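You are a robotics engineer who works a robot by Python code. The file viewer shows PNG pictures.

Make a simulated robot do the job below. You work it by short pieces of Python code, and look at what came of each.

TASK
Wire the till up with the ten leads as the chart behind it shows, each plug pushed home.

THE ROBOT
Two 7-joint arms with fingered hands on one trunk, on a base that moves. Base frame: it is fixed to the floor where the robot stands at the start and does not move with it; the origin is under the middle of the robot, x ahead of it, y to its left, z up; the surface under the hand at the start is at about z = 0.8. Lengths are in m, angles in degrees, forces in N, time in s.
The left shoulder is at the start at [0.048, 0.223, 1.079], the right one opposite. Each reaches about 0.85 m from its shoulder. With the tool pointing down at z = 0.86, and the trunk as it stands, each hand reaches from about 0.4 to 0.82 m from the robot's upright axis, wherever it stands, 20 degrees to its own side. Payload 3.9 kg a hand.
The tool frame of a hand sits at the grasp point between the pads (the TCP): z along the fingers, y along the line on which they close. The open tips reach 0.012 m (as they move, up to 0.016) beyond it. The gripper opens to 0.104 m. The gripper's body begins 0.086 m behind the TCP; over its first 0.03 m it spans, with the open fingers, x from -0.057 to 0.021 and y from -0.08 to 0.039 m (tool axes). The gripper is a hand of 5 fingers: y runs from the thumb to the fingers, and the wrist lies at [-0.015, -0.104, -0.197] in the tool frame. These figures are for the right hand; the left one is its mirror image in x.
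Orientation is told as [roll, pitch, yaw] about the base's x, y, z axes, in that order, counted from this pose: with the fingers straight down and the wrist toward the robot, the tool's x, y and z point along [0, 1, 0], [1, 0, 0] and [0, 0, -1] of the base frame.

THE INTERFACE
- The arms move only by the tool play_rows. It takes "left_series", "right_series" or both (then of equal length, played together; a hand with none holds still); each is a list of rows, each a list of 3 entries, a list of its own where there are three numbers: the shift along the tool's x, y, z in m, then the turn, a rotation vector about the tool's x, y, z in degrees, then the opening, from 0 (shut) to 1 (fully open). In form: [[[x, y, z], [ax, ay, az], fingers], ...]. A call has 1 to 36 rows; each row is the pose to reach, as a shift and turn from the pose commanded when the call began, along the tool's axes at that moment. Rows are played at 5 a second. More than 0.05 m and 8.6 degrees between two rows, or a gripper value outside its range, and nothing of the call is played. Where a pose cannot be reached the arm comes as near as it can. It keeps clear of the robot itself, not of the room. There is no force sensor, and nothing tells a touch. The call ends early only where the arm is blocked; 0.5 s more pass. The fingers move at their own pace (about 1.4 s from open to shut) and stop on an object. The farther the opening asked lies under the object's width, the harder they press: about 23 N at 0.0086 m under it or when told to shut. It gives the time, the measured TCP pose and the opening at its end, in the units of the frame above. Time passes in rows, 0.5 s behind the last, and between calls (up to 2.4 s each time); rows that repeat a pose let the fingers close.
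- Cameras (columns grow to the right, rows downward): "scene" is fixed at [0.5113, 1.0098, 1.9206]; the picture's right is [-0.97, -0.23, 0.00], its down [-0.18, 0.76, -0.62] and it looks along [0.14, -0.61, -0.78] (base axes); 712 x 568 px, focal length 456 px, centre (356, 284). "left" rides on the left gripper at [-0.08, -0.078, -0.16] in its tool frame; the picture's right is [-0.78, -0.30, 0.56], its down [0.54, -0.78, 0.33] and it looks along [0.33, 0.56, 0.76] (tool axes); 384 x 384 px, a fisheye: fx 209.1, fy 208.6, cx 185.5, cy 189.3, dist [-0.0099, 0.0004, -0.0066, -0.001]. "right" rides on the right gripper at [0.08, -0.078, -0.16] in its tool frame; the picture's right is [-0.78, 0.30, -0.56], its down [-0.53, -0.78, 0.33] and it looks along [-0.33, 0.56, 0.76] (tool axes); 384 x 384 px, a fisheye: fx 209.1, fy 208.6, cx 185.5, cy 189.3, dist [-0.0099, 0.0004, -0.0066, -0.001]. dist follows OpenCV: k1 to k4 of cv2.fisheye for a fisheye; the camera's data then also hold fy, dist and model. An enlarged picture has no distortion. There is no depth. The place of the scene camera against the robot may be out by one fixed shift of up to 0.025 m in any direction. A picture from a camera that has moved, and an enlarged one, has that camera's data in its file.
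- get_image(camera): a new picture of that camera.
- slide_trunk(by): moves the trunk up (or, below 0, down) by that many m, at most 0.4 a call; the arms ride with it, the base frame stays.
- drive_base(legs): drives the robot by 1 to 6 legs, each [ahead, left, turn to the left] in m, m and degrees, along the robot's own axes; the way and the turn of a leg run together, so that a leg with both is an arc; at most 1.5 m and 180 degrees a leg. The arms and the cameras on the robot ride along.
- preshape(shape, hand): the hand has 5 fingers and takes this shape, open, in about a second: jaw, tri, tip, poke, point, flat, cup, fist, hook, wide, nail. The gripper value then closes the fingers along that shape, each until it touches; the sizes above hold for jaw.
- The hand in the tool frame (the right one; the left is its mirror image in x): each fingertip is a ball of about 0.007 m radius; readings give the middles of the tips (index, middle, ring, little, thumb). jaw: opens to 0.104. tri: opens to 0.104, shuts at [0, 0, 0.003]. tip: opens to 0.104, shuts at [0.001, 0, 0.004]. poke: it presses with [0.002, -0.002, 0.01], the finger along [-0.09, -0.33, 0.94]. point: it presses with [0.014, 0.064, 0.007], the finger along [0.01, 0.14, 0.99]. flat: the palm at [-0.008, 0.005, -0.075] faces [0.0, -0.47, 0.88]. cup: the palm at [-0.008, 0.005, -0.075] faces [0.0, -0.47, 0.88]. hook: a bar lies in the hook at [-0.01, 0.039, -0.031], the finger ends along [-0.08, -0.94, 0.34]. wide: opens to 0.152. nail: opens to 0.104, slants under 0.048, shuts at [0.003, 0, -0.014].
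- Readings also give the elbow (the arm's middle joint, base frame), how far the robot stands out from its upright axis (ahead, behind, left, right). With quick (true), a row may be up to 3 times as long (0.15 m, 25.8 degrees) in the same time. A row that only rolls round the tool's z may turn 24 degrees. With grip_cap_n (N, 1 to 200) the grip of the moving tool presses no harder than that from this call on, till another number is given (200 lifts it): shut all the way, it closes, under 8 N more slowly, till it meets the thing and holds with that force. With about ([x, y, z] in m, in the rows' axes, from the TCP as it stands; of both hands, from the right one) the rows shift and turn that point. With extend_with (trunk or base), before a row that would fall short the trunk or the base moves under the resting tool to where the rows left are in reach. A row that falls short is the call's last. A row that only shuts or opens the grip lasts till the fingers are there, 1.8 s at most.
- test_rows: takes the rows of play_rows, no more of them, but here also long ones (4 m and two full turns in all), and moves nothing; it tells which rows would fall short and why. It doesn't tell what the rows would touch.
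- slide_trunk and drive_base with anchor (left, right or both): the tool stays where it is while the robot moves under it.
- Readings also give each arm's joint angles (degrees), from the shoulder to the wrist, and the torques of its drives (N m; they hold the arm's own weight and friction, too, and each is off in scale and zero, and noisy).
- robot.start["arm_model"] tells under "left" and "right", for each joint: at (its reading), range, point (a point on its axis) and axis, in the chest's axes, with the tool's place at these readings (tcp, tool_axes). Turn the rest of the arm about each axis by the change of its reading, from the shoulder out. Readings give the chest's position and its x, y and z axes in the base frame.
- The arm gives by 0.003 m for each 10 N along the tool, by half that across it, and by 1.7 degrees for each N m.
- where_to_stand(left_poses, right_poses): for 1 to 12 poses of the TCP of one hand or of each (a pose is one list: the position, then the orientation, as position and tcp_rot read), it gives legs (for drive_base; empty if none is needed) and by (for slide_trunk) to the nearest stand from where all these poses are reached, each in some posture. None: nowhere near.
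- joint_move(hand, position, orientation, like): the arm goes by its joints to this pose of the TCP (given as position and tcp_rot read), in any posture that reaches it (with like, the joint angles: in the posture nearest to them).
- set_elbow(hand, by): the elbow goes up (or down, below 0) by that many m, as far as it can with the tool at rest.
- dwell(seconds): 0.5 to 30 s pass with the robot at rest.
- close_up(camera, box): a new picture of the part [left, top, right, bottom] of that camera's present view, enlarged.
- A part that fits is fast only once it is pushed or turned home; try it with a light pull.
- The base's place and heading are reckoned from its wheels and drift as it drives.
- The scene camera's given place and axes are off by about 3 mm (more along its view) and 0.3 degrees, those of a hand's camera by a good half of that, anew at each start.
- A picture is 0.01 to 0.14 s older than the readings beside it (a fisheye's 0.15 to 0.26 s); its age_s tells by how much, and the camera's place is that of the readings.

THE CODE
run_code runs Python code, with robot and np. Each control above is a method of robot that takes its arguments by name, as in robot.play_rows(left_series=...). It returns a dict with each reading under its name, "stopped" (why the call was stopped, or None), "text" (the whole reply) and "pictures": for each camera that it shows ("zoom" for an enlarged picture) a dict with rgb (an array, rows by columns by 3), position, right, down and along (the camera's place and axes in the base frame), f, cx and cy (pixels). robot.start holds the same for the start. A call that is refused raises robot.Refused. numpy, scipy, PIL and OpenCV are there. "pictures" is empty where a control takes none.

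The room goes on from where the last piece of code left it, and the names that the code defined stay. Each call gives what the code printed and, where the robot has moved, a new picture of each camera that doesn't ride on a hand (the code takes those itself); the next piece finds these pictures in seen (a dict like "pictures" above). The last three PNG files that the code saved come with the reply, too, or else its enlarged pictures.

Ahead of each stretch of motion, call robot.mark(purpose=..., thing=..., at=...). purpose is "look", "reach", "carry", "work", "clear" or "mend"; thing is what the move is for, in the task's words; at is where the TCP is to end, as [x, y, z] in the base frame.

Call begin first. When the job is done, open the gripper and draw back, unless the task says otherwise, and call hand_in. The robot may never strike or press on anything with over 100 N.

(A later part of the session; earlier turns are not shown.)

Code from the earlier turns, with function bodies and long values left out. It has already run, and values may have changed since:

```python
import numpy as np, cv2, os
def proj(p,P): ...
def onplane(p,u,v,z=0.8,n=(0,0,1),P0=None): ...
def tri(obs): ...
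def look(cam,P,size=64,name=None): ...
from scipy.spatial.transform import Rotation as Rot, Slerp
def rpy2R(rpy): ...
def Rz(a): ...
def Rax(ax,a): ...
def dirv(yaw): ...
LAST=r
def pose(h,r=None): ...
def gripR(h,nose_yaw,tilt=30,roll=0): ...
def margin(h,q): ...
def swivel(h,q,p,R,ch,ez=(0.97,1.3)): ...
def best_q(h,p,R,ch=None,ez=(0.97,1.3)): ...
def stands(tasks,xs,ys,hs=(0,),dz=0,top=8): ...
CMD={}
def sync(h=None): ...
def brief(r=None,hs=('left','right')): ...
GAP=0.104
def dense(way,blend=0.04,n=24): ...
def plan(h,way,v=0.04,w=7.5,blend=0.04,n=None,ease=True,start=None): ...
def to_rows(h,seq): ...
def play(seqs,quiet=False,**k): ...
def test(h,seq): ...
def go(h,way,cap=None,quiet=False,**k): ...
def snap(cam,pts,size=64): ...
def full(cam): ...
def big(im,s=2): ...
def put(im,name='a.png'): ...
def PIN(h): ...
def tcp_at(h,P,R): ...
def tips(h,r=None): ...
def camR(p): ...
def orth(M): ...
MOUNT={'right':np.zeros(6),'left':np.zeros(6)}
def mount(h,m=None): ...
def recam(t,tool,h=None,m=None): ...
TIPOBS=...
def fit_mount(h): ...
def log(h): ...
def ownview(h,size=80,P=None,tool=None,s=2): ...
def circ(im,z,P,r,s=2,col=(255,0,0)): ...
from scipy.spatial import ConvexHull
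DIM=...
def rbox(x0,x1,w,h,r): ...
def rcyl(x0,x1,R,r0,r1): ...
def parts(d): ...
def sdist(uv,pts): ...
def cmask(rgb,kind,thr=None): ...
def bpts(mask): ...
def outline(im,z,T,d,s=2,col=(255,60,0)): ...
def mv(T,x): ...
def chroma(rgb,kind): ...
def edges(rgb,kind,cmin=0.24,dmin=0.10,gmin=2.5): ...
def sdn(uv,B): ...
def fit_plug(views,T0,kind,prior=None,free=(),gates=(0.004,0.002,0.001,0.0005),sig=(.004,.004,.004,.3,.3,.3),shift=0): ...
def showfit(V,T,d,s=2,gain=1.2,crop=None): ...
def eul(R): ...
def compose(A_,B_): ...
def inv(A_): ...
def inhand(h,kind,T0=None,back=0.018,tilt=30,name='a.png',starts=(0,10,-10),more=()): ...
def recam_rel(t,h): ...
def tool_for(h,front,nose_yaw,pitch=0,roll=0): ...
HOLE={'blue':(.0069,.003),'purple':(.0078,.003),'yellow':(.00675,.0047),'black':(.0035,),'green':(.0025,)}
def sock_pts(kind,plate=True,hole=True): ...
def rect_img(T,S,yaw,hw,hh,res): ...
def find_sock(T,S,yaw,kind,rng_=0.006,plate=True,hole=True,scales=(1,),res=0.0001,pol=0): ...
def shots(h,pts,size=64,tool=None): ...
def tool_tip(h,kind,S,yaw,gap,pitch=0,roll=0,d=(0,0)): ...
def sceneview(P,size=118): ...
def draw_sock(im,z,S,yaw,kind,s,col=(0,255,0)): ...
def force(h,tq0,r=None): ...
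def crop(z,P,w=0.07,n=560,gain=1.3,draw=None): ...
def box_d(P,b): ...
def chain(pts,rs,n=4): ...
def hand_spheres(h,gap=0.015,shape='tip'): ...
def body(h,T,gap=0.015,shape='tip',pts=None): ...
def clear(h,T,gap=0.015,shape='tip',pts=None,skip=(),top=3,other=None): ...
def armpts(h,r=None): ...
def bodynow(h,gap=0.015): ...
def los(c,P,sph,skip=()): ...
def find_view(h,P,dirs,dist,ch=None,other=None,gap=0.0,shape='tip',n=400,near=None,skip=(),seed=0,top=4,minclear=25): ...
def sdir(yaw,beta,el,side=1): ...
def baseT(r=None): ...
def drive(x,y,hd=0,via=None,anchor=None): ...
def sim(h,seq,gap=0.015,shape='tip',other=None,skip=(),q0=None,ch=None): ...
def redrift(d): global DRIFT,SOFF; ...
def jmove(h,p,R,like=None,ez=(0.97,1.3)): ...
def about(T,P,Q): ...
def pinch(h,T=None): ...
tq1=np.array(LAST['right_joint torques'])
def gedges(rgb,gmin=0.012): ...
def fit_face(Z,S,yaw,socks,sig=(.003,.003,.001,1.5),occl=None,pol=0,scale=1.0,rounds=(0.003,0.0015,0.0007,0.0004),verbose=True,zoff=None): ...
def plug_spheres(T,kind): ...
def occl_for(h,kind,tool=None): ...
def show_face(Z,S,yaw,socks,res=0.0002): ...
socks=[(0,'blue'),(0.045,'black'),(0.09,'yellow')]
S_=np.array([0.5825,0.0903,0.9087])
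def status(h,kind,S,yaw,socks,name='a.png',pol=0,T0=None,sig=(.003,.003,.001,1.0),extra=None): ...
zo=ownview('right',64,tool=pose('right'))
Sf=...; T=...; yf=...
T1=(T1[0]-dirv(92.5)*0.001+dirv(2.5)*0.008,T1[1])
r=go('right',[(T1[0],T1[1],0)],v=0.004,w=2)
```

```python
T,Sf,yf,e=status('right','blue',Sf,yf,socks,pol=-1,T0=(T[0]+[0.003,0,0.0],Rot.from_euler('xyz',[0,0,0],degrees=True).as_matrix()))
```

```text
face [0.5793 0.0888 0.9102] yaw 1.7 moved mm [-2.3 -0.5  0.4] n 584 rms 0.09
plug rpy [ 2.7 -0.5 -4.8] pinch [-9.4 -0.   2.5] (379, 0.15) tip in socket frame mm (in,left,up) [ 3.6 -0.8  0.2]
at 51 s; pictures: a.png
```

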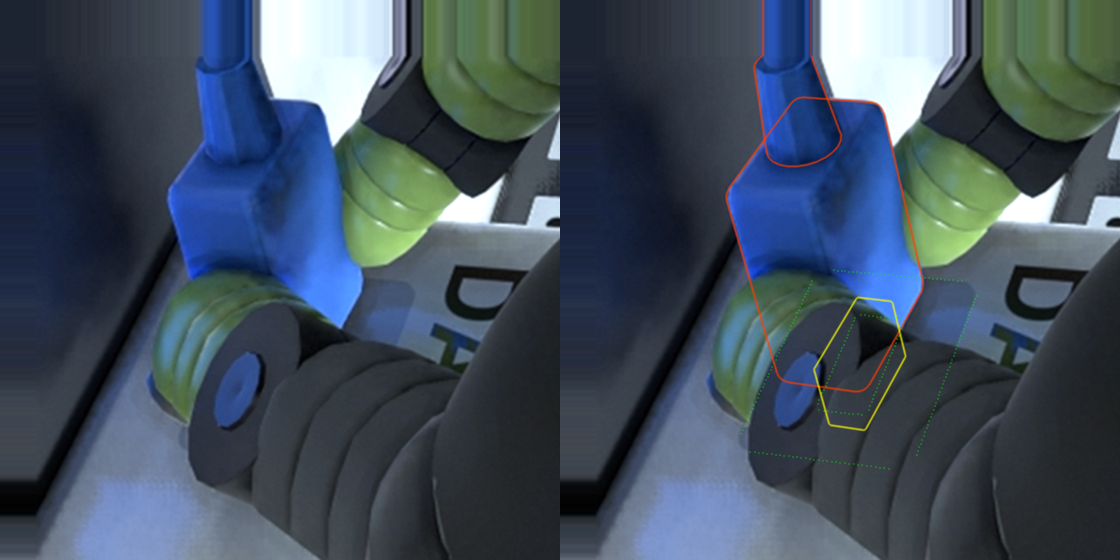

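```python
T1=about(CMD['right'],pinch('right'),Rz(-6)); T1=(T1[0]-dirv(2.5)*0.013+dirv(92.5)*0.001,T1[1])
T2=about(T1,pinch('right',T1),Rz(-5)); T2=(T2[0]-dirv(2.5)*0.009,T2[1])
seq=plan('right',[(T1[0],T1[1],0)],v=0.006,w=3)+[(T1[0],T1[1],0.03/GAP)]+plan('right',[(T2[0],T2[1],0.03/GAP)],v=0.006,w=3,start=(T1[0],T1[1],0.03/GAP))
r=play({'right':seq})
print('push',force('right',tq1),np.array(r['right_fingertips'])[[0,4]],r['left_position'])
```

```text
right [0.5583 0.0875 0.917 ] [-39.3, -3.8, 93.2] gap 0.0312 q [ 123   40 -125  113  123  -13  -74] elb [ 0.26 -0.24  1.19] err mm [ 0.3 -0.8  0.5] deg 0.4
push [-0.5  0.6  0.1] [[ 0.0001  0.0228  0.0048]
 [ 0.0002 -0.0223  0.003 ]] [0.7033, 0.0681, 1.0234]
at 55 s; pictures: scene
```

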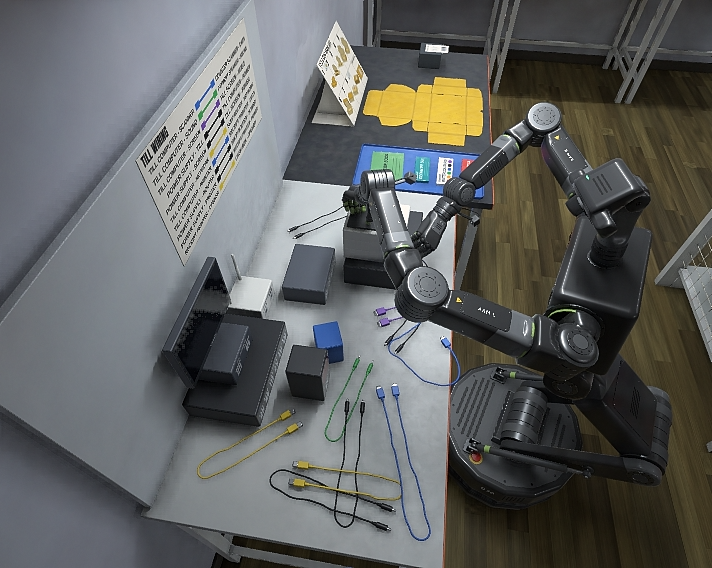

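```python
def seated(h,kind,S,yaw,socks,name='a.png',pol=0,depth=0.005,gap=0.03,sig=(.003,.003,.001,1.0),tool=None,w=0.07):
    """a released plug: fit its depth, taking it to lie on the socket's axis at the mouth"""
    tool=tool or pose(h); r_=-dirv(yaw+90); Z=shots(h,[S+r_*o for o,k in socks],tool=tool); d=DIM[kind]
    Sp,N=body(h,tool,gap); W=(S+dirv(yaw)*(depth-d['Ln']),Rz(yaw))
    Sf,yf=fit_face(Z,S,yaw,socks,occl=np.r_[Sp[(N!='cam')&(N!='wrist')],plug_spheres(W,kind)],pol=pol,sig=sig)
    zo=ownview(h,72,P=Sf-dirv(yf)*0.015,tool=tool); E=edges(zo['rgb'],kind); best=None
    def prior(T):
        e=Rz(yf).T@(T[0]-Sf); a=Rz(yf).T@T[1][:,0]; e=e-a*e[0]/a[0]; return np.array([e[1]/0.0003,e[2]/0.0003,T[1][2,1]/(0.001 if d['round'] else 0.05)])
    for dp in (0.003,d['Ln']):
        o=fit_plug([(zo,E)],(Sf+dirv(yf)*(dp-d['Ln']),Rz(yf)),kind,prior=prior,sig=(.005,.002,.002,.1,.1,.1))
        if best is None or o[3][0]>best[3][0]: best=o
    T,d,V,q=best; e=Rz(yf).T@(T[0]-Sf); print('shoulder gap mm %.1f'%(-e[0]*1000),'off',(e[1:]*1000).round(1),'rpy rel',eul(Rz(yf).T@T[1]),q[:2])
    c=T[0]-0.008*T[1][:,0]
    put(np.hstack([crop(zo,c,w,gain=1.6),crop(zo,c,w,gain=1.6,draw=lambda im,s:(outline(im,zo,T,d,s),draw_sock(im,zo,Sf,yf,kind,s)))]),name)
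    return T,Sf,yf
T,Sf,yf=seated('right','blue',np.array([0.5805,0.089,0.9095]),2.0,socks,pol=-1)
```

```text
face [0.5794 0.0895 0.9091] yaw 2.1 moved mm [-1.1  0.5 -0.4] n 542 rms 0.11
shoulder gap mm 3.1 off [ 0.4 -0. ] rpy rel [ 1.9 -1.4 -8.9] (462, 0.16)
at 55 s; pictures: a.png
```

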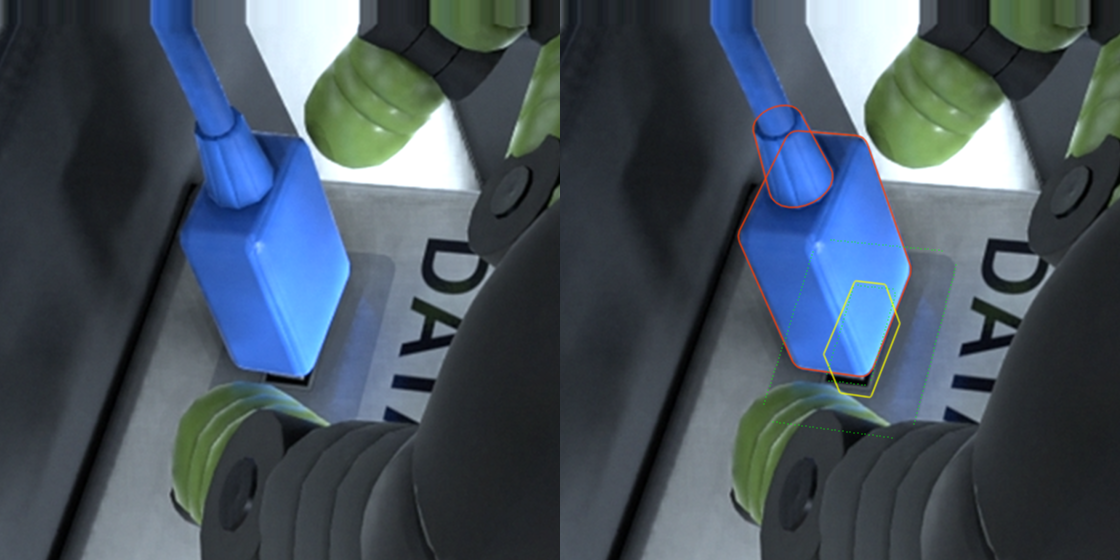

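```python
S_,y_=Sf.copy(),yf
Rg=gripR('right',y_,48)
N0=T[0]+T[1]@np.array([-0.0345,0,0.0]); N1=S_-dirv(y_)*(0.0345+0.003)
print(N0,N1,clear('right',(tcp_at('right',N0,Rg),Rg),0.03))
seq=plan('right',[(tcp_at('right',N0,Rg),Rg,0.03/GAP)],v=0.008,w=4); A_=seq[-1]
seq+=[(A_[0],A_[1],0.005/GAP)]
seq+=plan('right',[(tcp_at('right',N1,Rg),Rg,0.005/GAP,0.002),(tcp_at('right',N1+dirv(y_)*0.014,Rg),Rg,0.005/GAP)],v=0.004,start=seq[-1])
r=play({'right':seq})
print('push',force('right',tq1),np.array(r['right_fingertips'])[[0,4]],r['left_position'])
```

```text
[0.5421 0.0938 0.9082] [0.542  0.0881 0.9091] [(14.5, 'cash', 'index'), (33.3, 'printer', 'thumb'), (100.5, 'table', 'index')]
right [0.5425 0.0884 0.9123] [-47.3, -0.1, 92.2] gap 0.007 q [ 137   30 -144  121  131    9  -81] elb [ 0.26 -0.19  1.25] err mm [-11.2  -0.1   0.5] deg 0.7
push [19.3 -1.5 -3. ] [[ 0.0006  0.0069  0.003 ]
 [ 0.0007 -0.0094  0.0013]] [0.7021, 0.0691, 1.0241]
at 59 s; pictures: scene
```

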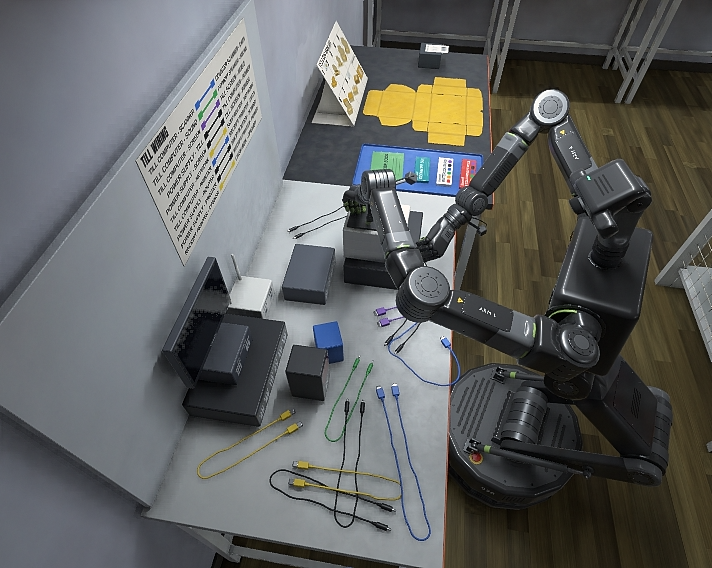

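```python
T,Sf,yf=seated('right','blue',S_,y_,socks,pol=-1,gap=0.005,w=0.08)
```

```text
face [0.5792 0.0882 0.9103] yaw 2.0 moved mm [-0.2 -1.2  1.2] n 587 rms 0.10
shoulder gap mm 3.4 off [-0.1 -0. ] rpy rel [-0.6  0.3  0.9] (31, 0.05)
at 59 s; pictures: a.png
```

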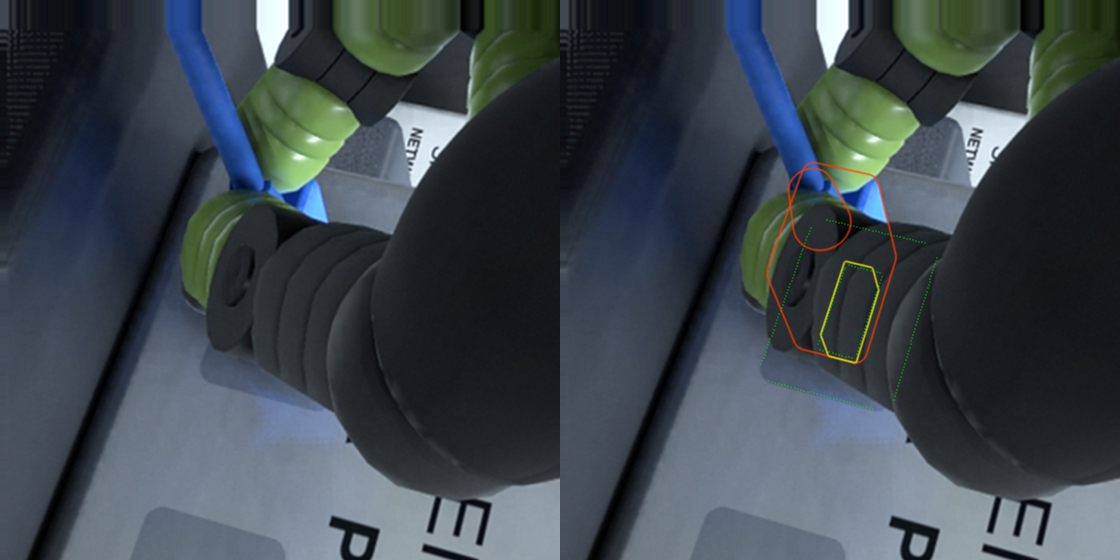

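```python
T1=(CMD['right'][0]+dirv(y_)*0.004,CMD['right'][1])
r=go('right',[(T1[0],T1[1],None)],v=0.003)
print('push',force('right',tq1),np.array(r['right_fingertips'])[[0,4]],r['left_position'])
Rg=gripR('right',y_,40)
P2=tcp_at('right',S_-dirv(y_)*0.026+[0,0,0.002],Rg)
T2=(CMD['right'][0]-dirv(y_)*0.016,CMD['right'][1])
seq=plan('right',[(T2[0],T2[1],None)],v=0.008); seq+=[(T2[0],T2[1],0.034/GAP)]
seq+=plan('right',[(P2,Rg,0.034/GAP)],v=0.008,w=4,start=seq[-1])
r=play({'right':seq})
```

```text
right [0.543  0.0888 0.9125] [-47.1, -0.1, 92.3] gap 0.0062 q [ 136   30 -144  121  131    8  -80] elb [ 0.26 -0.19  1.25] err mm [-14.7   0.1   0.7] deg 0.9
push [26.8 -0.3 -5.8] [[ 0.0015  0.0062  0.003 ]
 [ 0.001  -0.0104  0.0032]] [0.7017, 0.0691, 1.0242]
right [0.5532 0.0875 0.9135] [-40.1, -0.3, 91.8] gap 0.0358 q [ 134   33 -137  116  131   -4  -77] elb [ 0.26 -0.2   1.23] err mm [ 1.6 -0.9 -0.6] deg 0.4
at 63 s; pictures: scene
```

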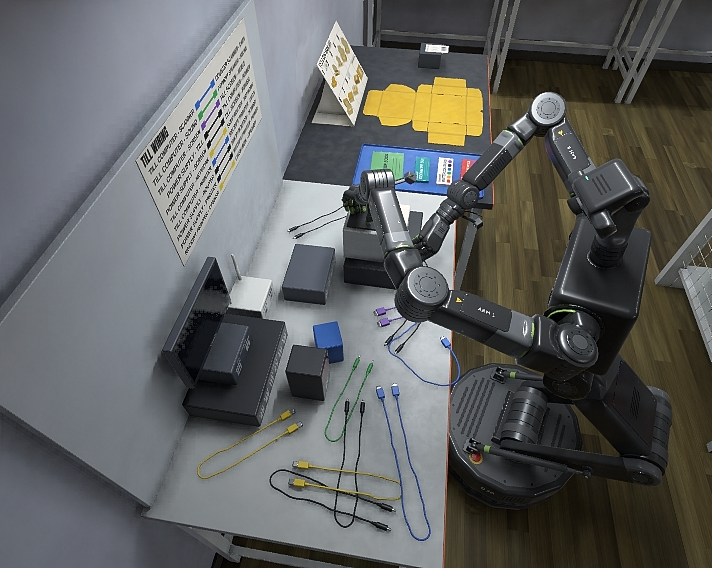

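```python
T,Sf,yf=seated('right','blue',S_,y_,socks,pol=-1,gap=0.034,w=0.07)
```

```text
face [0.5816 0.0889 0.9082] yaw 1.6 moved mm [ 2.2 -0.6 -0.9] n 512 rms 0.10
shoulder gap mm 0.2 off [-0.1  0. ] rpy rel [-0.9 -0.4  0.1] (381, 0.08)
at 63 s; pictures: a.png
```

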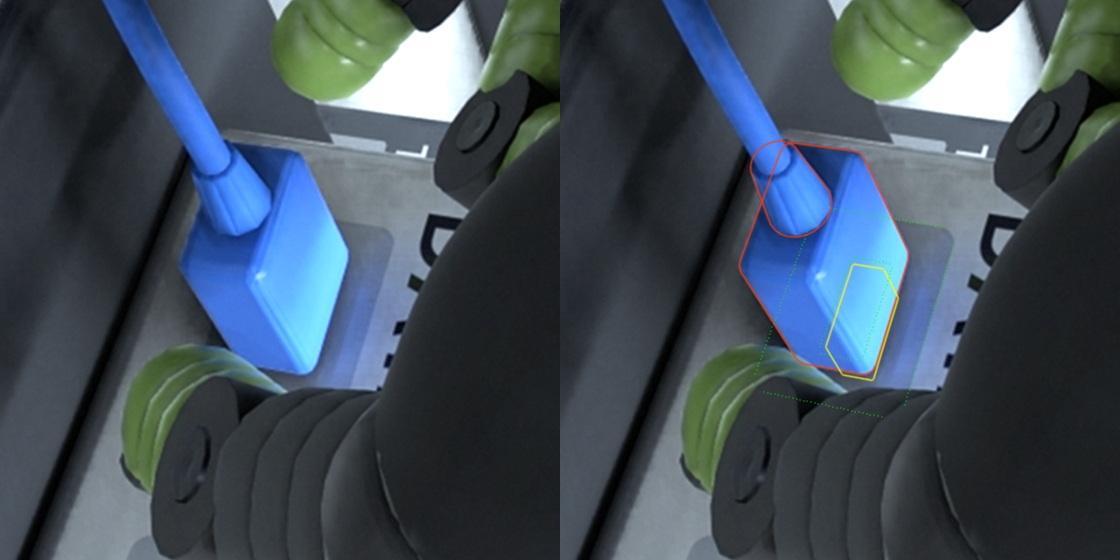

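```python
DONE={'P.DATA':'blue'}
robot.mark(purpose='clear',thing='blue lead plug',at=[0.5,0.12,1.02])
Pr,Rr=CMD['right']; Plc,Rl=CMD['left']
sr=plan('right',[(Pr+[-0.012,0,0.05],Rr,None,0.02),([0.49,0.16,1.03],gripR('right',-30,35),0.026/GAP)])
sl=plan('left',[(Plc+[0,0,0.07],Rl,None,0.03),([0.70,0.42,1.1],rpy2R([0,0,-40]),0.03/GAP)])
N=max(len(sr),len(sl))
sr=plan('right',[(Pr+[-0.012,0,0.05],Rr,None,0.02),([0.49,0.16,1.03],gripR('right',-30,35),0.026/GAP)],n=N)
sl=plan('left',[(Plc+[0,0,0.07],Rl,None,0.03),([0.70,0.42,1.1],rpy2R([0,0,-40]),0.03/GAP)],n=N)
sim('right',sr,None); sim('left',sl,None,'jaw'); print(test('right',sr)); print(test('left',sl))
Rg=gripR('right',-98,40); Ri=gripR('right',25,40); Rs=rpy2R([0,0,-50])
stands([('right',[0.61,0.44,0.812],Rg),('right',[0.67,0.385,0.825],Ri),('left',[0.73,0.41,0.9],Rs),('right',[0.53,0.485,0.812],gripR('right',-68,40)),('right',[0.68,0.515,0.825],gripR('right',4,40)),('left',[0.75,0.52,0.95],Rs)],(0.06,0.13,0.2),(0.4,0.5,0.6),(-15,0,15))
```

```text
right rows 13 clear (19.5, 'printer', 'little', 0) margin 3 ikerr 0.0508 q [ 167.    4. -144.  120.  161.    1.  -44.]
left rows 13 clear (-3.9, 'printer', 'index', 0) margin 35 ikerr 0.0001 q [120.  60. -83.  85.  98. -80.   3.]
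right hand would fall short: row 10, 11, 12, 13 (row 10: joint 1, 3, 5 at its end (1 is at the shoulder); short by 0.011 m and 3.0 degrees; another posture of the arm reaches the last pose; with extend_with the robot looks for a place from which the rows are in reach)
right fingertips at the last pose, as now bent (base frame): [[0.504, 0.179, 1.027], [0.471, 0.166, 1.074], [0.477, 0.159, 1.09], [0.481, 0.155, 1.102], [0.479, 0.137, 1.028]]
every row is in reach
left fingertips at the last pose, as now bent (base frame): [[0.715, 0.4, 1.096], [0.728, 0.411, 1.097], [0.739, 0.423, 1.1], [0.75, 0.433, 1.112], [0.681, 0.438, 1.098]]
20 [  0.13   0.6  -15.  ] [20. 40. 37. 23. 40. 40.]
20 [  0.06   0.6  -15.  ] [20. 40. 29. 27. 38. 40.]
19 [0.06 0.5  0.  ] [19. 40. 19. 22. 40. 32.]
17 [0.13 0.5  0.  ] [18. 40. 31. 17. 40. 40.]
14 [ 0.13  0.4  15.  ] [16. 34. 23. 14. 38. 32.]
13 [0.13 0.6  0.  ] [18. 40. 13. 14. 38. 30.]
13 [ 0.2  0.5 15. ] [16. 19. 17. 13. 15. 31.]
9 [0.2 0.5 0. ] [15. 31. 37.  9. 28. 40.]
at 63 s; pictures: scene
```

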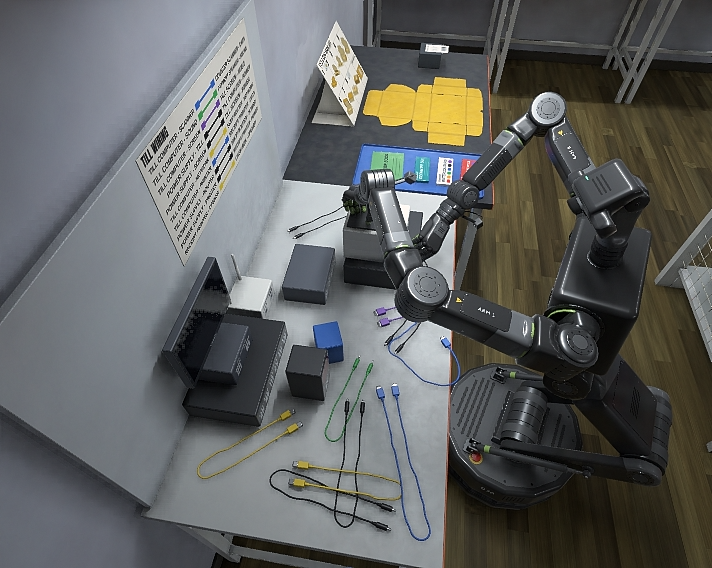

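```python
sr=plan('right',[(Pr+[-0.008,0,0.035],Rr,None,0.015),(Pr+[-0.01,-0.01,0.085],gripR('right',2,33),0.024/GAP)],n=7)
sl=plan('left',[(Plc+[0,0,0.085],Rl,0.03/GAP)],n=7)
print(test('right',sr))
r=play({'right':sr,'left':sl})
robot.mark(purpose='reach',thing='green lead plug',at=[0.61,0.44,0.812])
drive(0.10,0.57,-12); brief()
```

```text
every row is in reach
right fingertips at the last pose, as now bent (base frame): [[0.543, 0.101, 0.996], [0.523, 0.073, 1.043], [0.533, 0.07, 1.059], [0.538, 0.069, 1.071], [0.544, 0.052, 0.997]]
right [0.5415 0.0761 0.9994] [-32.8, -0.2, 91.8] gap 0.0259 q [ 137   40 -122  112  134  -30  -70] elb [ 0.22 -0.23  1.24] err mm [-0.1 -2.3  0.3] deg 0.3
left [0.7062 0.0672 1.0907] [0.0, 0.1, -55.0] gap 0.0295 q [118  10 -85  53  98 -71   6] elb [0.5  0.41 1.19] err mm [ 1.2 -0.8 -0.3] deg 0.1
base [0.0988, 0.5674, -11.7] None
left [0.7229 0.432  1.0904] [0.0, 0.0, -51.1] gap 0.0295 q [118  10 -85  54  98 -71   6] elb [0.5  0.75 1.19] err mm [0. 0. 0.] deg 0.0
right [0.5594 0.4298 0.9994] [-32.8, -0.3, 95.5] gap 0.0259 q [ 137   39 -122  112  134  -30  -70] elb [0.27 0.1  1.24] err mm [0. 0. 0.] deg 0.0
at 68 s; pictures: scene
```

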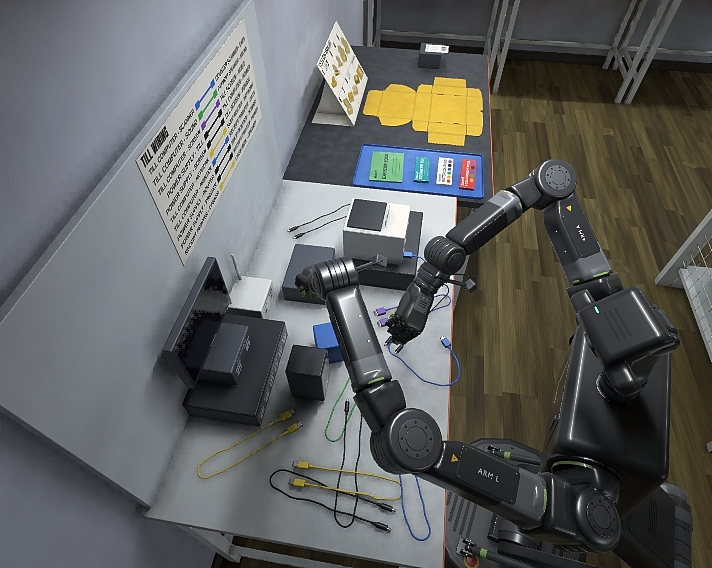

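```python
Zs=shots('right',[np.array([0.70,0.392,0.822]),np.array([0.708,0.512,0.822])])
Xa,q,ia=find_sock(Zs,np.array([0.70,0.392,0.822]),25,'green',rng_=0.012,pol=1); Xb,q2,ib=find_sock(Zs,np.array([0.708,0.512,0.822]),4,'blue',rng_=0.012,pol=1)
print(Xa,q,Xb,q2)
SPK,ySPK=fit_face(Zs,Xa,25,[(0,'green')],pol=1,sig=(.005,.005,.005,3)); SCN,ySCN=fit_face(Zs,Xb,4,[(0,'blue')],pol=1,sig=(.005,.005,.005,3))
put(np.hstack([ia,ib]))
zl=look('left',pinch('left'),80); put(np.hstack([big(full('left')['rgb'],2),big(zl['rgb'],2)]),'b.png'); print(np.array(LAST['left_fingertips']))
Tg=shots('right',[(0.63,0.43,0.805),(0.55,0.49,0.805),(0.45,0.34,0.805),(0.58,0.33,0.805)])
put(big(full('right')['rgb'],2),'c.png')
```

```text
[0.7015 0.3888 0.8279] (0.208, 1.0) [0.7081 0.511  0.8284] (0.275, 1.0)
face [0.7059 0.3896 0.8239] yaw 25.8 moved mm [ 4.4  0.8 -4. ] n 201 rms 0.11
face [0.7115 0.5131 0.8253] yaw 3.3 moved mm [ 3.5  2.1 -3.1] n 231 rms 0.09
[[-0.0066  0.0225  0.0037]
 [ 0.011   0.0223  0.0037]
 [ 0.0265  0.0235  0.0007]
 [ 0.0441  0.025  -0.0118]
 [-0.0005 -0.0233  0.0035]]
at 68 s; pictures: a.png, b.png, c.png
```

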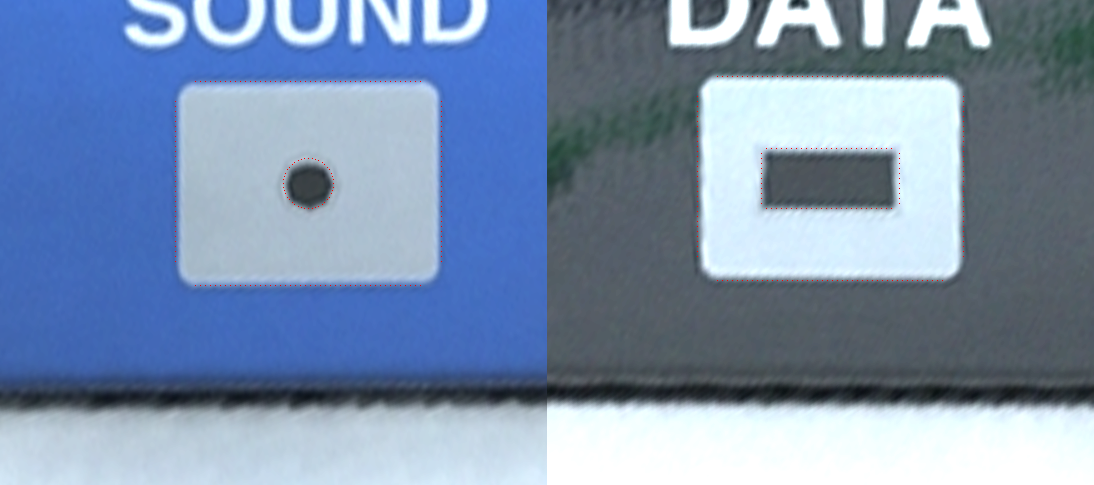

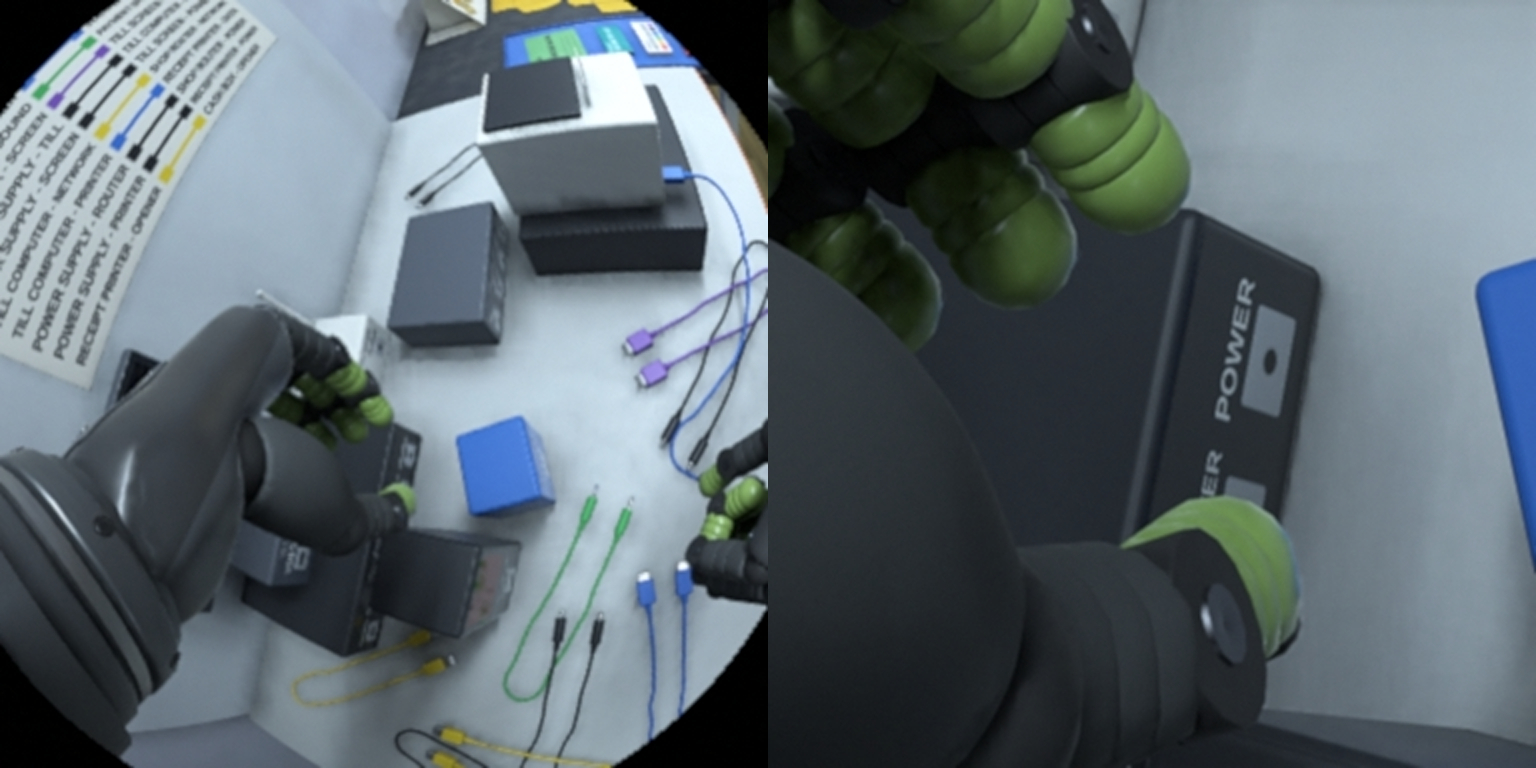

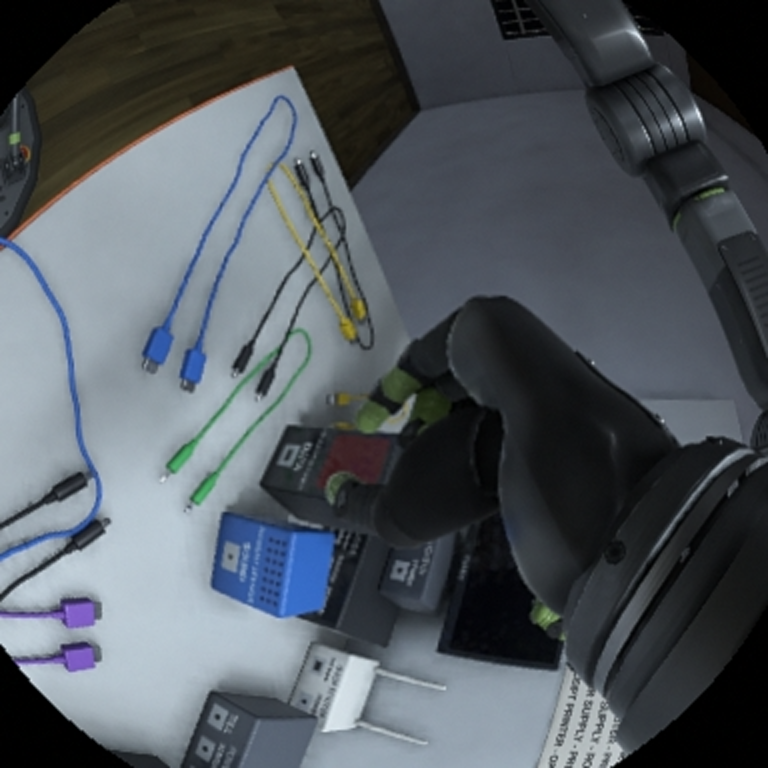

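```python
hp=lambda u,v:((u+.5)/2-.5,(v+.5)/2-.5)
TIPOBS['left']=[(zl,np.array([-0.0062,0.0225,0.0038]),*hp(361,171)),(zl,np.array([0.011,0.0223,0.004]),*hp(248,248)),(zl,np.array([-0.0003,-0.023,0.003]),*hp(464,563))]
MOUNT['left']=fit_mount('left')
HOLE['green']=(0.00225,)
def on_table(Z,kind,front,yaw,free=(),name=None,z0=0.8,sig=(.006,.006,.0003,.01,.01,.2),shift=0,gates=(0.006,0.003,0.0015,0.0007)):
    d=DIM[kind]; T0=(np.array([front[0],front[1],z0+d['h']]),Rz(yaw))
    T,d,V,q=fit_plug([(z,edges(z['rgb'],kind)) for z in Z],T0,kind,sig=sig,free=free,shift=shift,gates=gates)
    print(kind,'front',T[0],'rpy',eul(T[1]),q,{k:round(float(d[k])*1000,2) for k in free})
    if name: put(showfit(V,T,d,crop=420),name)
    return T
Zl=shots('left',[(0.61,0.43,0.805)])
G2=on_table([Tg[0]],'green',(0.608,0.414),-98,name='a.png')
G2l=on_table(Zl,'green',(0.608,0.414),-98,name='b.png')
Rg=gripR('right',-98,40); Pg=G2[0]-0.019*G2[1][:,0]
seq=plan('right',[(tcp_at('right',Pg+[-0.005,0.01,0.13],Rg),gripR('right',-80,38),0.024/GAP),(tcp_at('right',Pg+[0,0,0.03],Rg),Rg,0.024/GAP)])
sim('right',seq,None,other=bodynow('left',0.03)); print(test('right',seq))
```

```text
left mount mm [-0.9355 -1.2631 -3.4523] deg [0.0181 0.0199 0.1921] res [ 1.2 -1.5  0.4 -1.1 -1.5  2.2 -0.5 -0.6 -1.7  0.1  0.1  1. ]
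green front [0.6112 0.42   0.8055] rpy [  -0.    0. -100.] (267, 0.11, array([], dtype=float64)) {}
green front [0.6102 0.4226 0.8055] rpy [  -0.     0.  -100.1] (145, 0.2, array([], dtype=float64)) {}
right rows 16 clear (27.8, 'table', 'index', 15) margin 4 ikerr 0.0002 q [ 122.  -15. -135.   85.   80.  -78.   81.]
every row is in reach
right fingertips at the last pose, as now bent (base frame): [[0.633, 0.435, 0.836], [0.614, 0.464, 0.881], [0.61, 0.458, 0.897], [0.608, 0.453, 0.909], [0.594, 0.441, 0.837]]
at 68 s; pictures: scene, a.png, b.png
```

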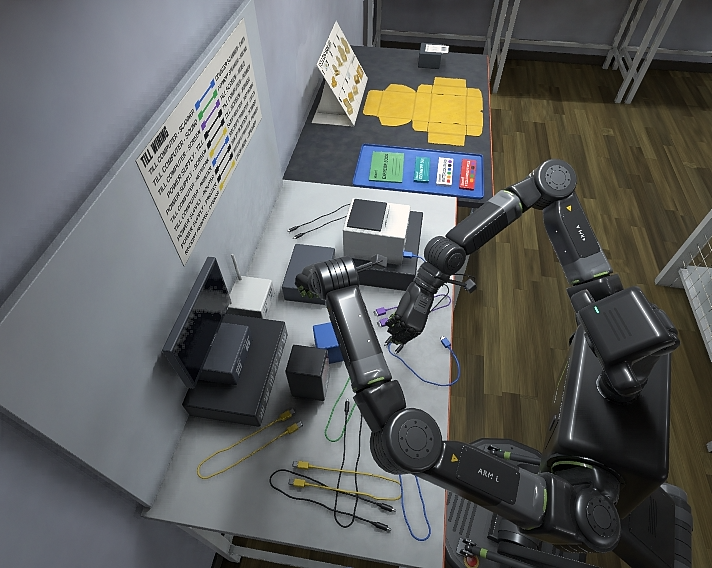

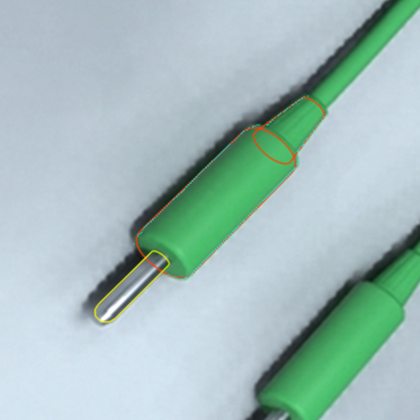

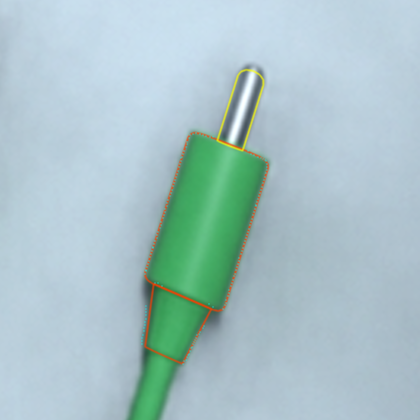

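```python
DIM['green']['Ln']=0.014
def grasp_pose(h,T,tilt,back=0.019,z=0.8088):
    yaw=eul(T[1])[2]; R=gripR(h,yaw,tilt); P=T[0]-back*dirv(yaw); P[2]=z; return (tcp_at(h,P,R),R)
Tp=grasp_pose('right',G2,40)
seq=plan('right',[(Tp[0]+[-0.005,0.01,0.125],gripR('right',-82,38),0.024/GAP),(Tp[0]+[0,0,0.025],Tp[1],0.024/GAP)])
play({'right':seq})
```

```text
right [0.6141 0.44   0.837 ] [-40.2, 0.2, -9.7] gap 0.0259 q [ 100   -1 -107   84   51 -104   70] elb [0.42 0.3  1.09] err mm [-0.8 -0.5  0.2] deg 0.4
at 74 s; pictures: scene
```

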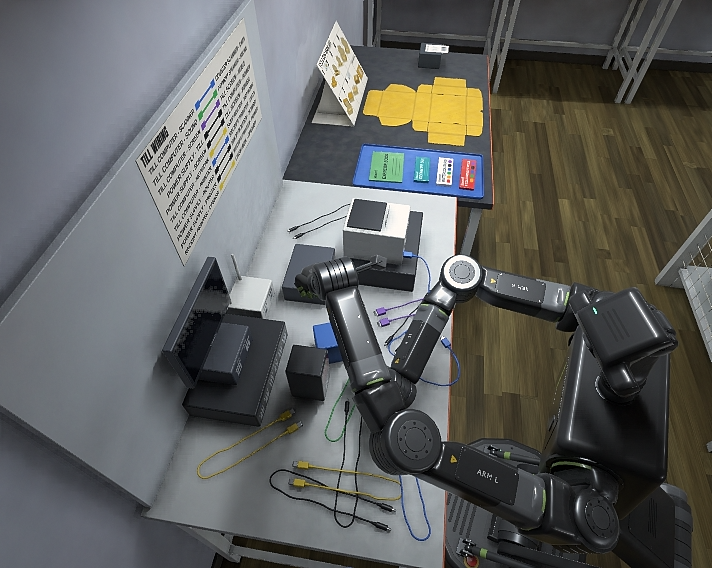

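```python
def avgtool(h,w=0.5):
    P,R=pose(h); Pc,Rc=CMD[h]
    return (Pc+(P-Pc)*w,Rot.from_rotvec(Rot.from_matrix(R@Rc.T).as_rotvec()*w).as_matrix()@Rc)
Zn=shots('right',[G2[0]-0.015*G2[1][:,0]],72)
G2n=on_table(Zn,'green',G2[0],-100,name='a.png')
G2j=on_table(Zn+[Tg[0]],'green',G2[0],-100,sig=(.006,.006,.004,.01,.01,.2),gates=(0.002,0.001,0.0007))
print(tips('right')[[0,4]]); put(big(Zn[0]['rgb'],1.5),'b.png')
```

```text
green front [0.6117 0.4167 0.8059] rpy [  -0.    -1.3 -101.3] (324, 0.29, array([], dtype=float64)) {}
green front [0.6098 0.4228 0.8089] rpy [  -0.1   -0.3 -101.2] (480, 0.43, array([0., 0.])) {}
[[0.6329 0.4344 0.8341]
 [0.5941 0.441  0.8352]]
at 74 s; pictures: a.png, b.png
```

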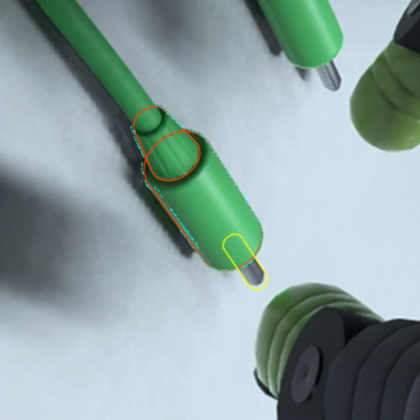

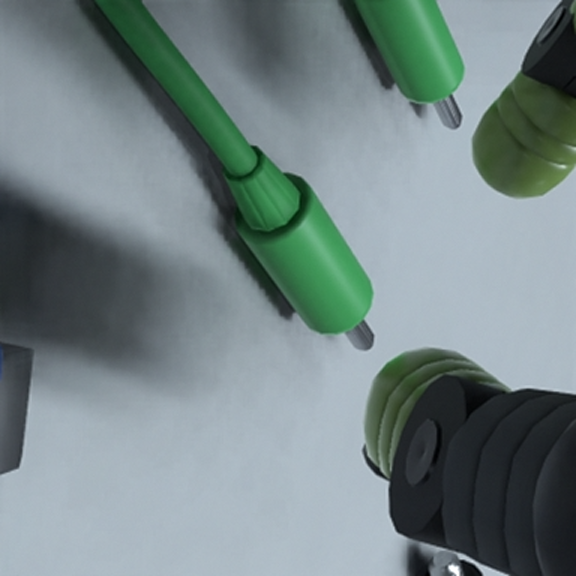

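```python
ZT=0.802
G2=(np.array([0.6108,0.4208,0.8075]),Rz(-100.3))
def pick(h,Tp,gap,lift=0.035,cap=None):
    seq=plan(h,[(Tp[0],Tp[1],gap/GAP)],v=0.012); seq+=[(Tp[0],Tp[1],0.0)]
    seq+=[(Tp[0]+[0,0,0.002],Tp[1],0.0)]+plan(h,[(Tp[0]+[0,0,lift],Tp[1],0)],v=0.015,start=(Tp[0]+[0,0,0.002],Tp[1],0))
    r=play({h:seq},**({} if cap is None else dict(grip_cap_n=cap))); print(np.array(r[h+'_fingertips'])[[0,4]]); return r
pick('right',grasp_pose('right',G2,40,0.019,0.8090),0.022)
```

```text
right [0.614  0.4415 0.8474] [-40.3, 0.2, -10.2] gap 0.0 q [  99   -1 -104   84   50 -106   68] elb [0.42 0.3  1.08] err mm [-0.5  0.2  0.4] deg 0.4
[[ 0.0039 -0.0099 -0.001 ]
 [-0.0065  0.005  -0.001 ]]
at 78 s; pictures: scene
```

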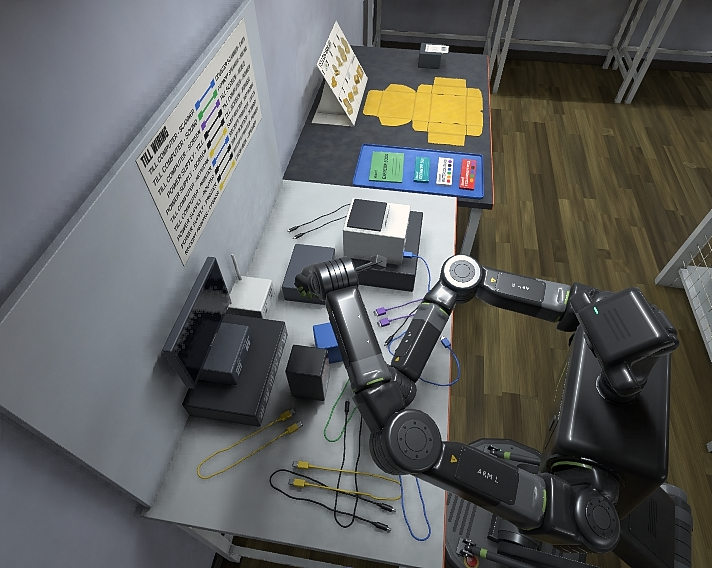

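```python
z=ownview('right',70); put(big(z['rgb'],2),'b.png')
T=inhand('right','green',tilt=40,back=0.019)
```

```text
numpy/_core/_methods.py:222: RuntimeWarning: Degrees of freedom <= 0 for slice
  ret = _var(a, axis=axis, dtype=dtype, out=out, ddof=ddof,
numpy/_core/_methods.py:180: RuntimeWarning: invalid value encountered in divide
  arrmean = um.true_divide(arrmean, div, out=arrmean,
numpy/_core/_methods.py:214: RuntimeWarning: invalid value encountered in scalar divide
  ret = ret.dtype.type(ret / rcount)
pinch in plug frame mm [-19.  -0.   1.] plug in base [0.6087 0.4227 0.8476] rpy [   0.     0.  -100.3] (0, nan, array([], dtype=float64))
at 78 s; pictures: b.png, a.png
```

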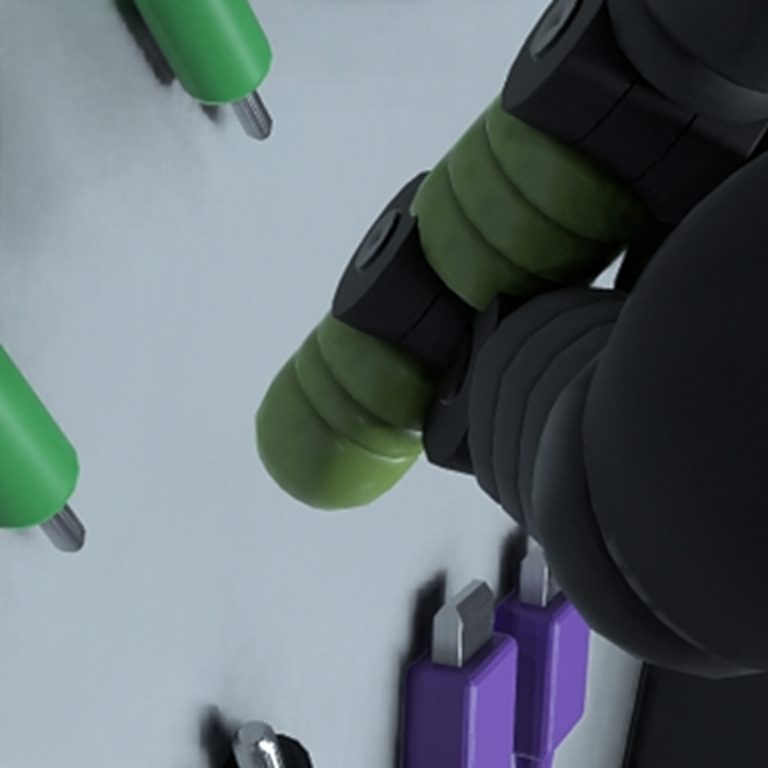

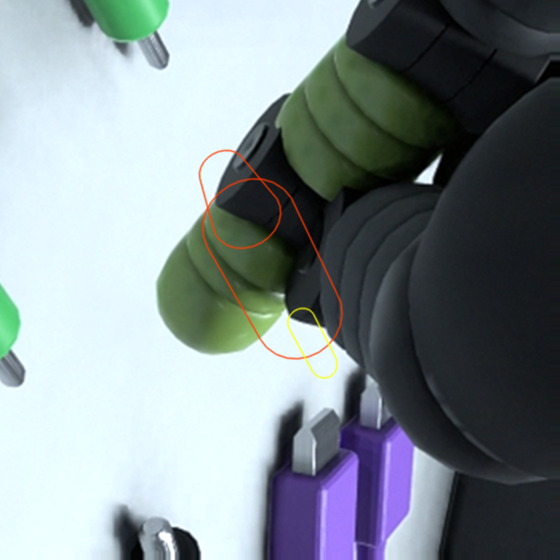

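```python
robot.mark(purpose='mend',thing='green lead plug',at=[0.614,0.44,0.81])
Tp=grasp_pose('right',G2,40,0.019,0.8090)
r=go('right',[(Tp[0]+[0,0,0.02],Tp[1],0.024/GAP)],v=0.01,n=5); print(np.array(r['right_fingertips'])[[0,4]])
```

```text
right [0.6148 0.4413 0.8344] [-40.3, 0.2, -10.2] gap 0.0242 q [  97   -1 -105   83   48 -106   69] elb [0.42 0.3  1.07] err mm [ 0.3 -0.   2.4] deg 0.4
[[ 0.0001  0.0191  0.0038]
 [-0.0002 -0.0186  0.0026]]
at 79 s; pictures: scene
```

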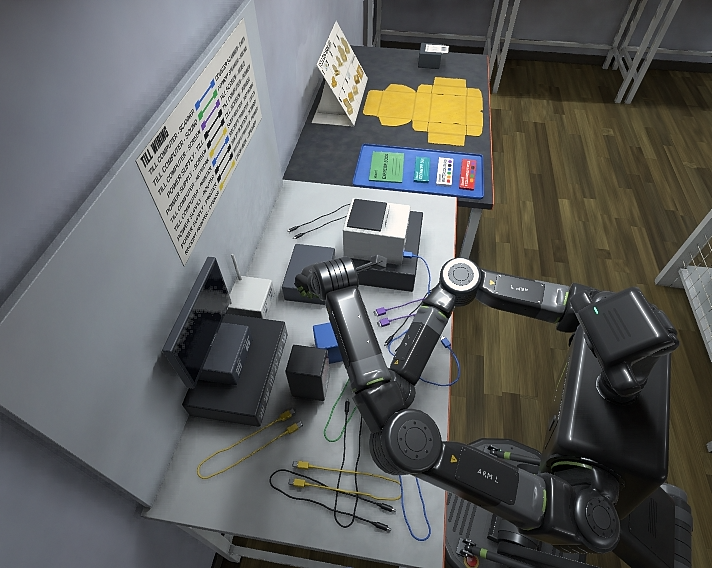

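```python
Zn=shots('right',[G2[0]-0.015*G2[1][:,0]],72); Zl=shots('left',[G2[0]])
G2n=on_table(Zn,'green',G2[0],-100,name='a.png',z0=ZT)
put(np.hstack([big(Zn[0]['rgb'],1.5),big(Zl[0]['rgb'],1.5)]),'b.png')
```

```text
green front [0.6064 0.4218 0.8075] rpy [  -0.     0.  -102.7] (33, 0.05, array([], dtype=float64)) {}
at 79 s; pictures: a.png, b.png
```

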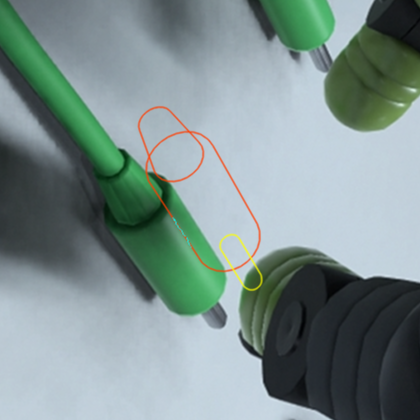

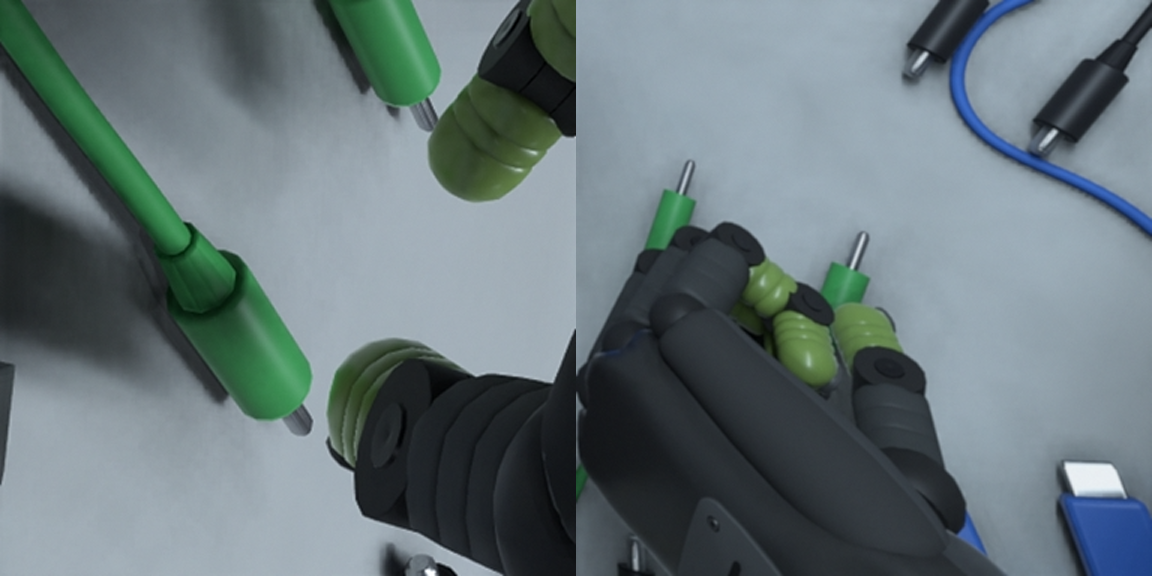

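```python
def coarse(z,E,T0,kind,rad=0.02,yaws=(0,),axis=(0,0,1)):
    """best shift in the picture and turn; returns a pose on T0's level"""
    d=DIM[kind]; pp=parts(d); H,W=z['rgb'].shape[:2]; c=T0[0]-0.015*T0[1][:,0]; k=((c-z['position'])@z['along'])/z['f']; R_=int(rad/k)
    M=np.zeros((2,H+2*R_+400,W+2*R_+400),np.float32); o=R_+200
    for j in (0,1): M[j,np.round(E[:,1]).astype(int)+o,np.round(E[:,0]).astype(int)+o]=E[:,2+j]; M[j]=cv2.GaussianBlur(M[j],(0,0),max(1.5,0.0005/k))
    best=None
    for a in yaws:
        T=about(T0,c,Rax(axis,a)); acc=np.zeros((2*R_+1,2*R_+1),np.float32); hs=[proj(z,T[0]+q@T[1].T) for q in pp[:2]]
        for i in (0,1):
            v=hs[i][ConvexHull(hs[i]).vertices]; e=np.roll(v,-1,0)-v; L=np.linalg.norm(e,axis=1); s=np.r_[0,np.cumsum(L)]; t=np.arange(0,s[-1],3.); j=np.searchsorted(s,t,side='right')-1
            P=v[j]+e[j]*((t-s[j])/L[j])[:,None]; N=np.stack([e[j,1],-e[j,0]],1)/L[j,None]; ok=sdist(hs[1-i],P)>1
            for (u,w),(nx,ny) in zip(P[ok],N[ok]):
                u=int(round(u))+o; w=int(round(w))+o
                if R_<=u<M.shape[2]-R_-1 and R_<=w<M.shape[1]-R_-1: acc+=np.maximum(M[0,w-R_:w+R_+1,u-R_:u+R_+1]*nx+M[1,w-R_:w+R_+1,u-R_:u+R_+1]*ny,0)
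        w,u=np.unravel_index(acc.argmax(),acc.shape)
        if best is None or acc[w,u]>best[0]: best=(acc[w,u],T,np.array([u-R_,w-R_]))
    _,T,s=best; uv=proj(z,c)+s
    return (T[0]+onplane(z,uv[0],uv[1],c[2])-c,T[1])
def on_table(Z,kind,front,yaw,free=(),name=None,z0=None,sig=(.004,.004,.0003,.01,.01,.15),shift=0,gates=(0.002,0.001,0.0006),rad=0.018,yaws=(-12,-6,0,6,12)):
    d=DIM[kind]; T0=(np.array([front[0],front[1],(z0 or ZT)+d['h']]),Rz(yaw)); V=[(z,edges(z['rgb'],kind)) for z in Z]
    if rad: T0=coarse(*V[0],T0,kind,rad,yaws)
    T,d,V,q=fit_plug(V,T0,kind,sig=sig,free=free,shift=shift,gates=gates)
    print(kind,'front',T[0],'rpy',eul(T[1]),q,{k:round(float(d[k])*1000,2) for k in free})
    if name: put(showfit(V,T,d,crop=420),name)
    return T
G2n=on_table(Zn,'green',G2[0],-100,name='a.png')
X,res=tri([(Zn[0],(303+.5)/1.5-.5,(433+.5)/1.5-.5),(Zl[0],(863-576+.5)/1.5-.5,(232+.5)/1.5-.5)]); print(X,res,G2n[0]+G2n[1][:,0]*0.014)
```

```text
green front [0.5972 0.4287 0.8072] rpy [   0.1   -0.2 -102.7] (321, 0.11, array([], dtype=float64)) {}
[0.5945 0.4123 0.8054] [np.float64(9.402301745459231e-05), np.float64(9.402301745471854e-05)] [0.5941 0.415  0.8073]
at 79 s; pictures: a.png
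```

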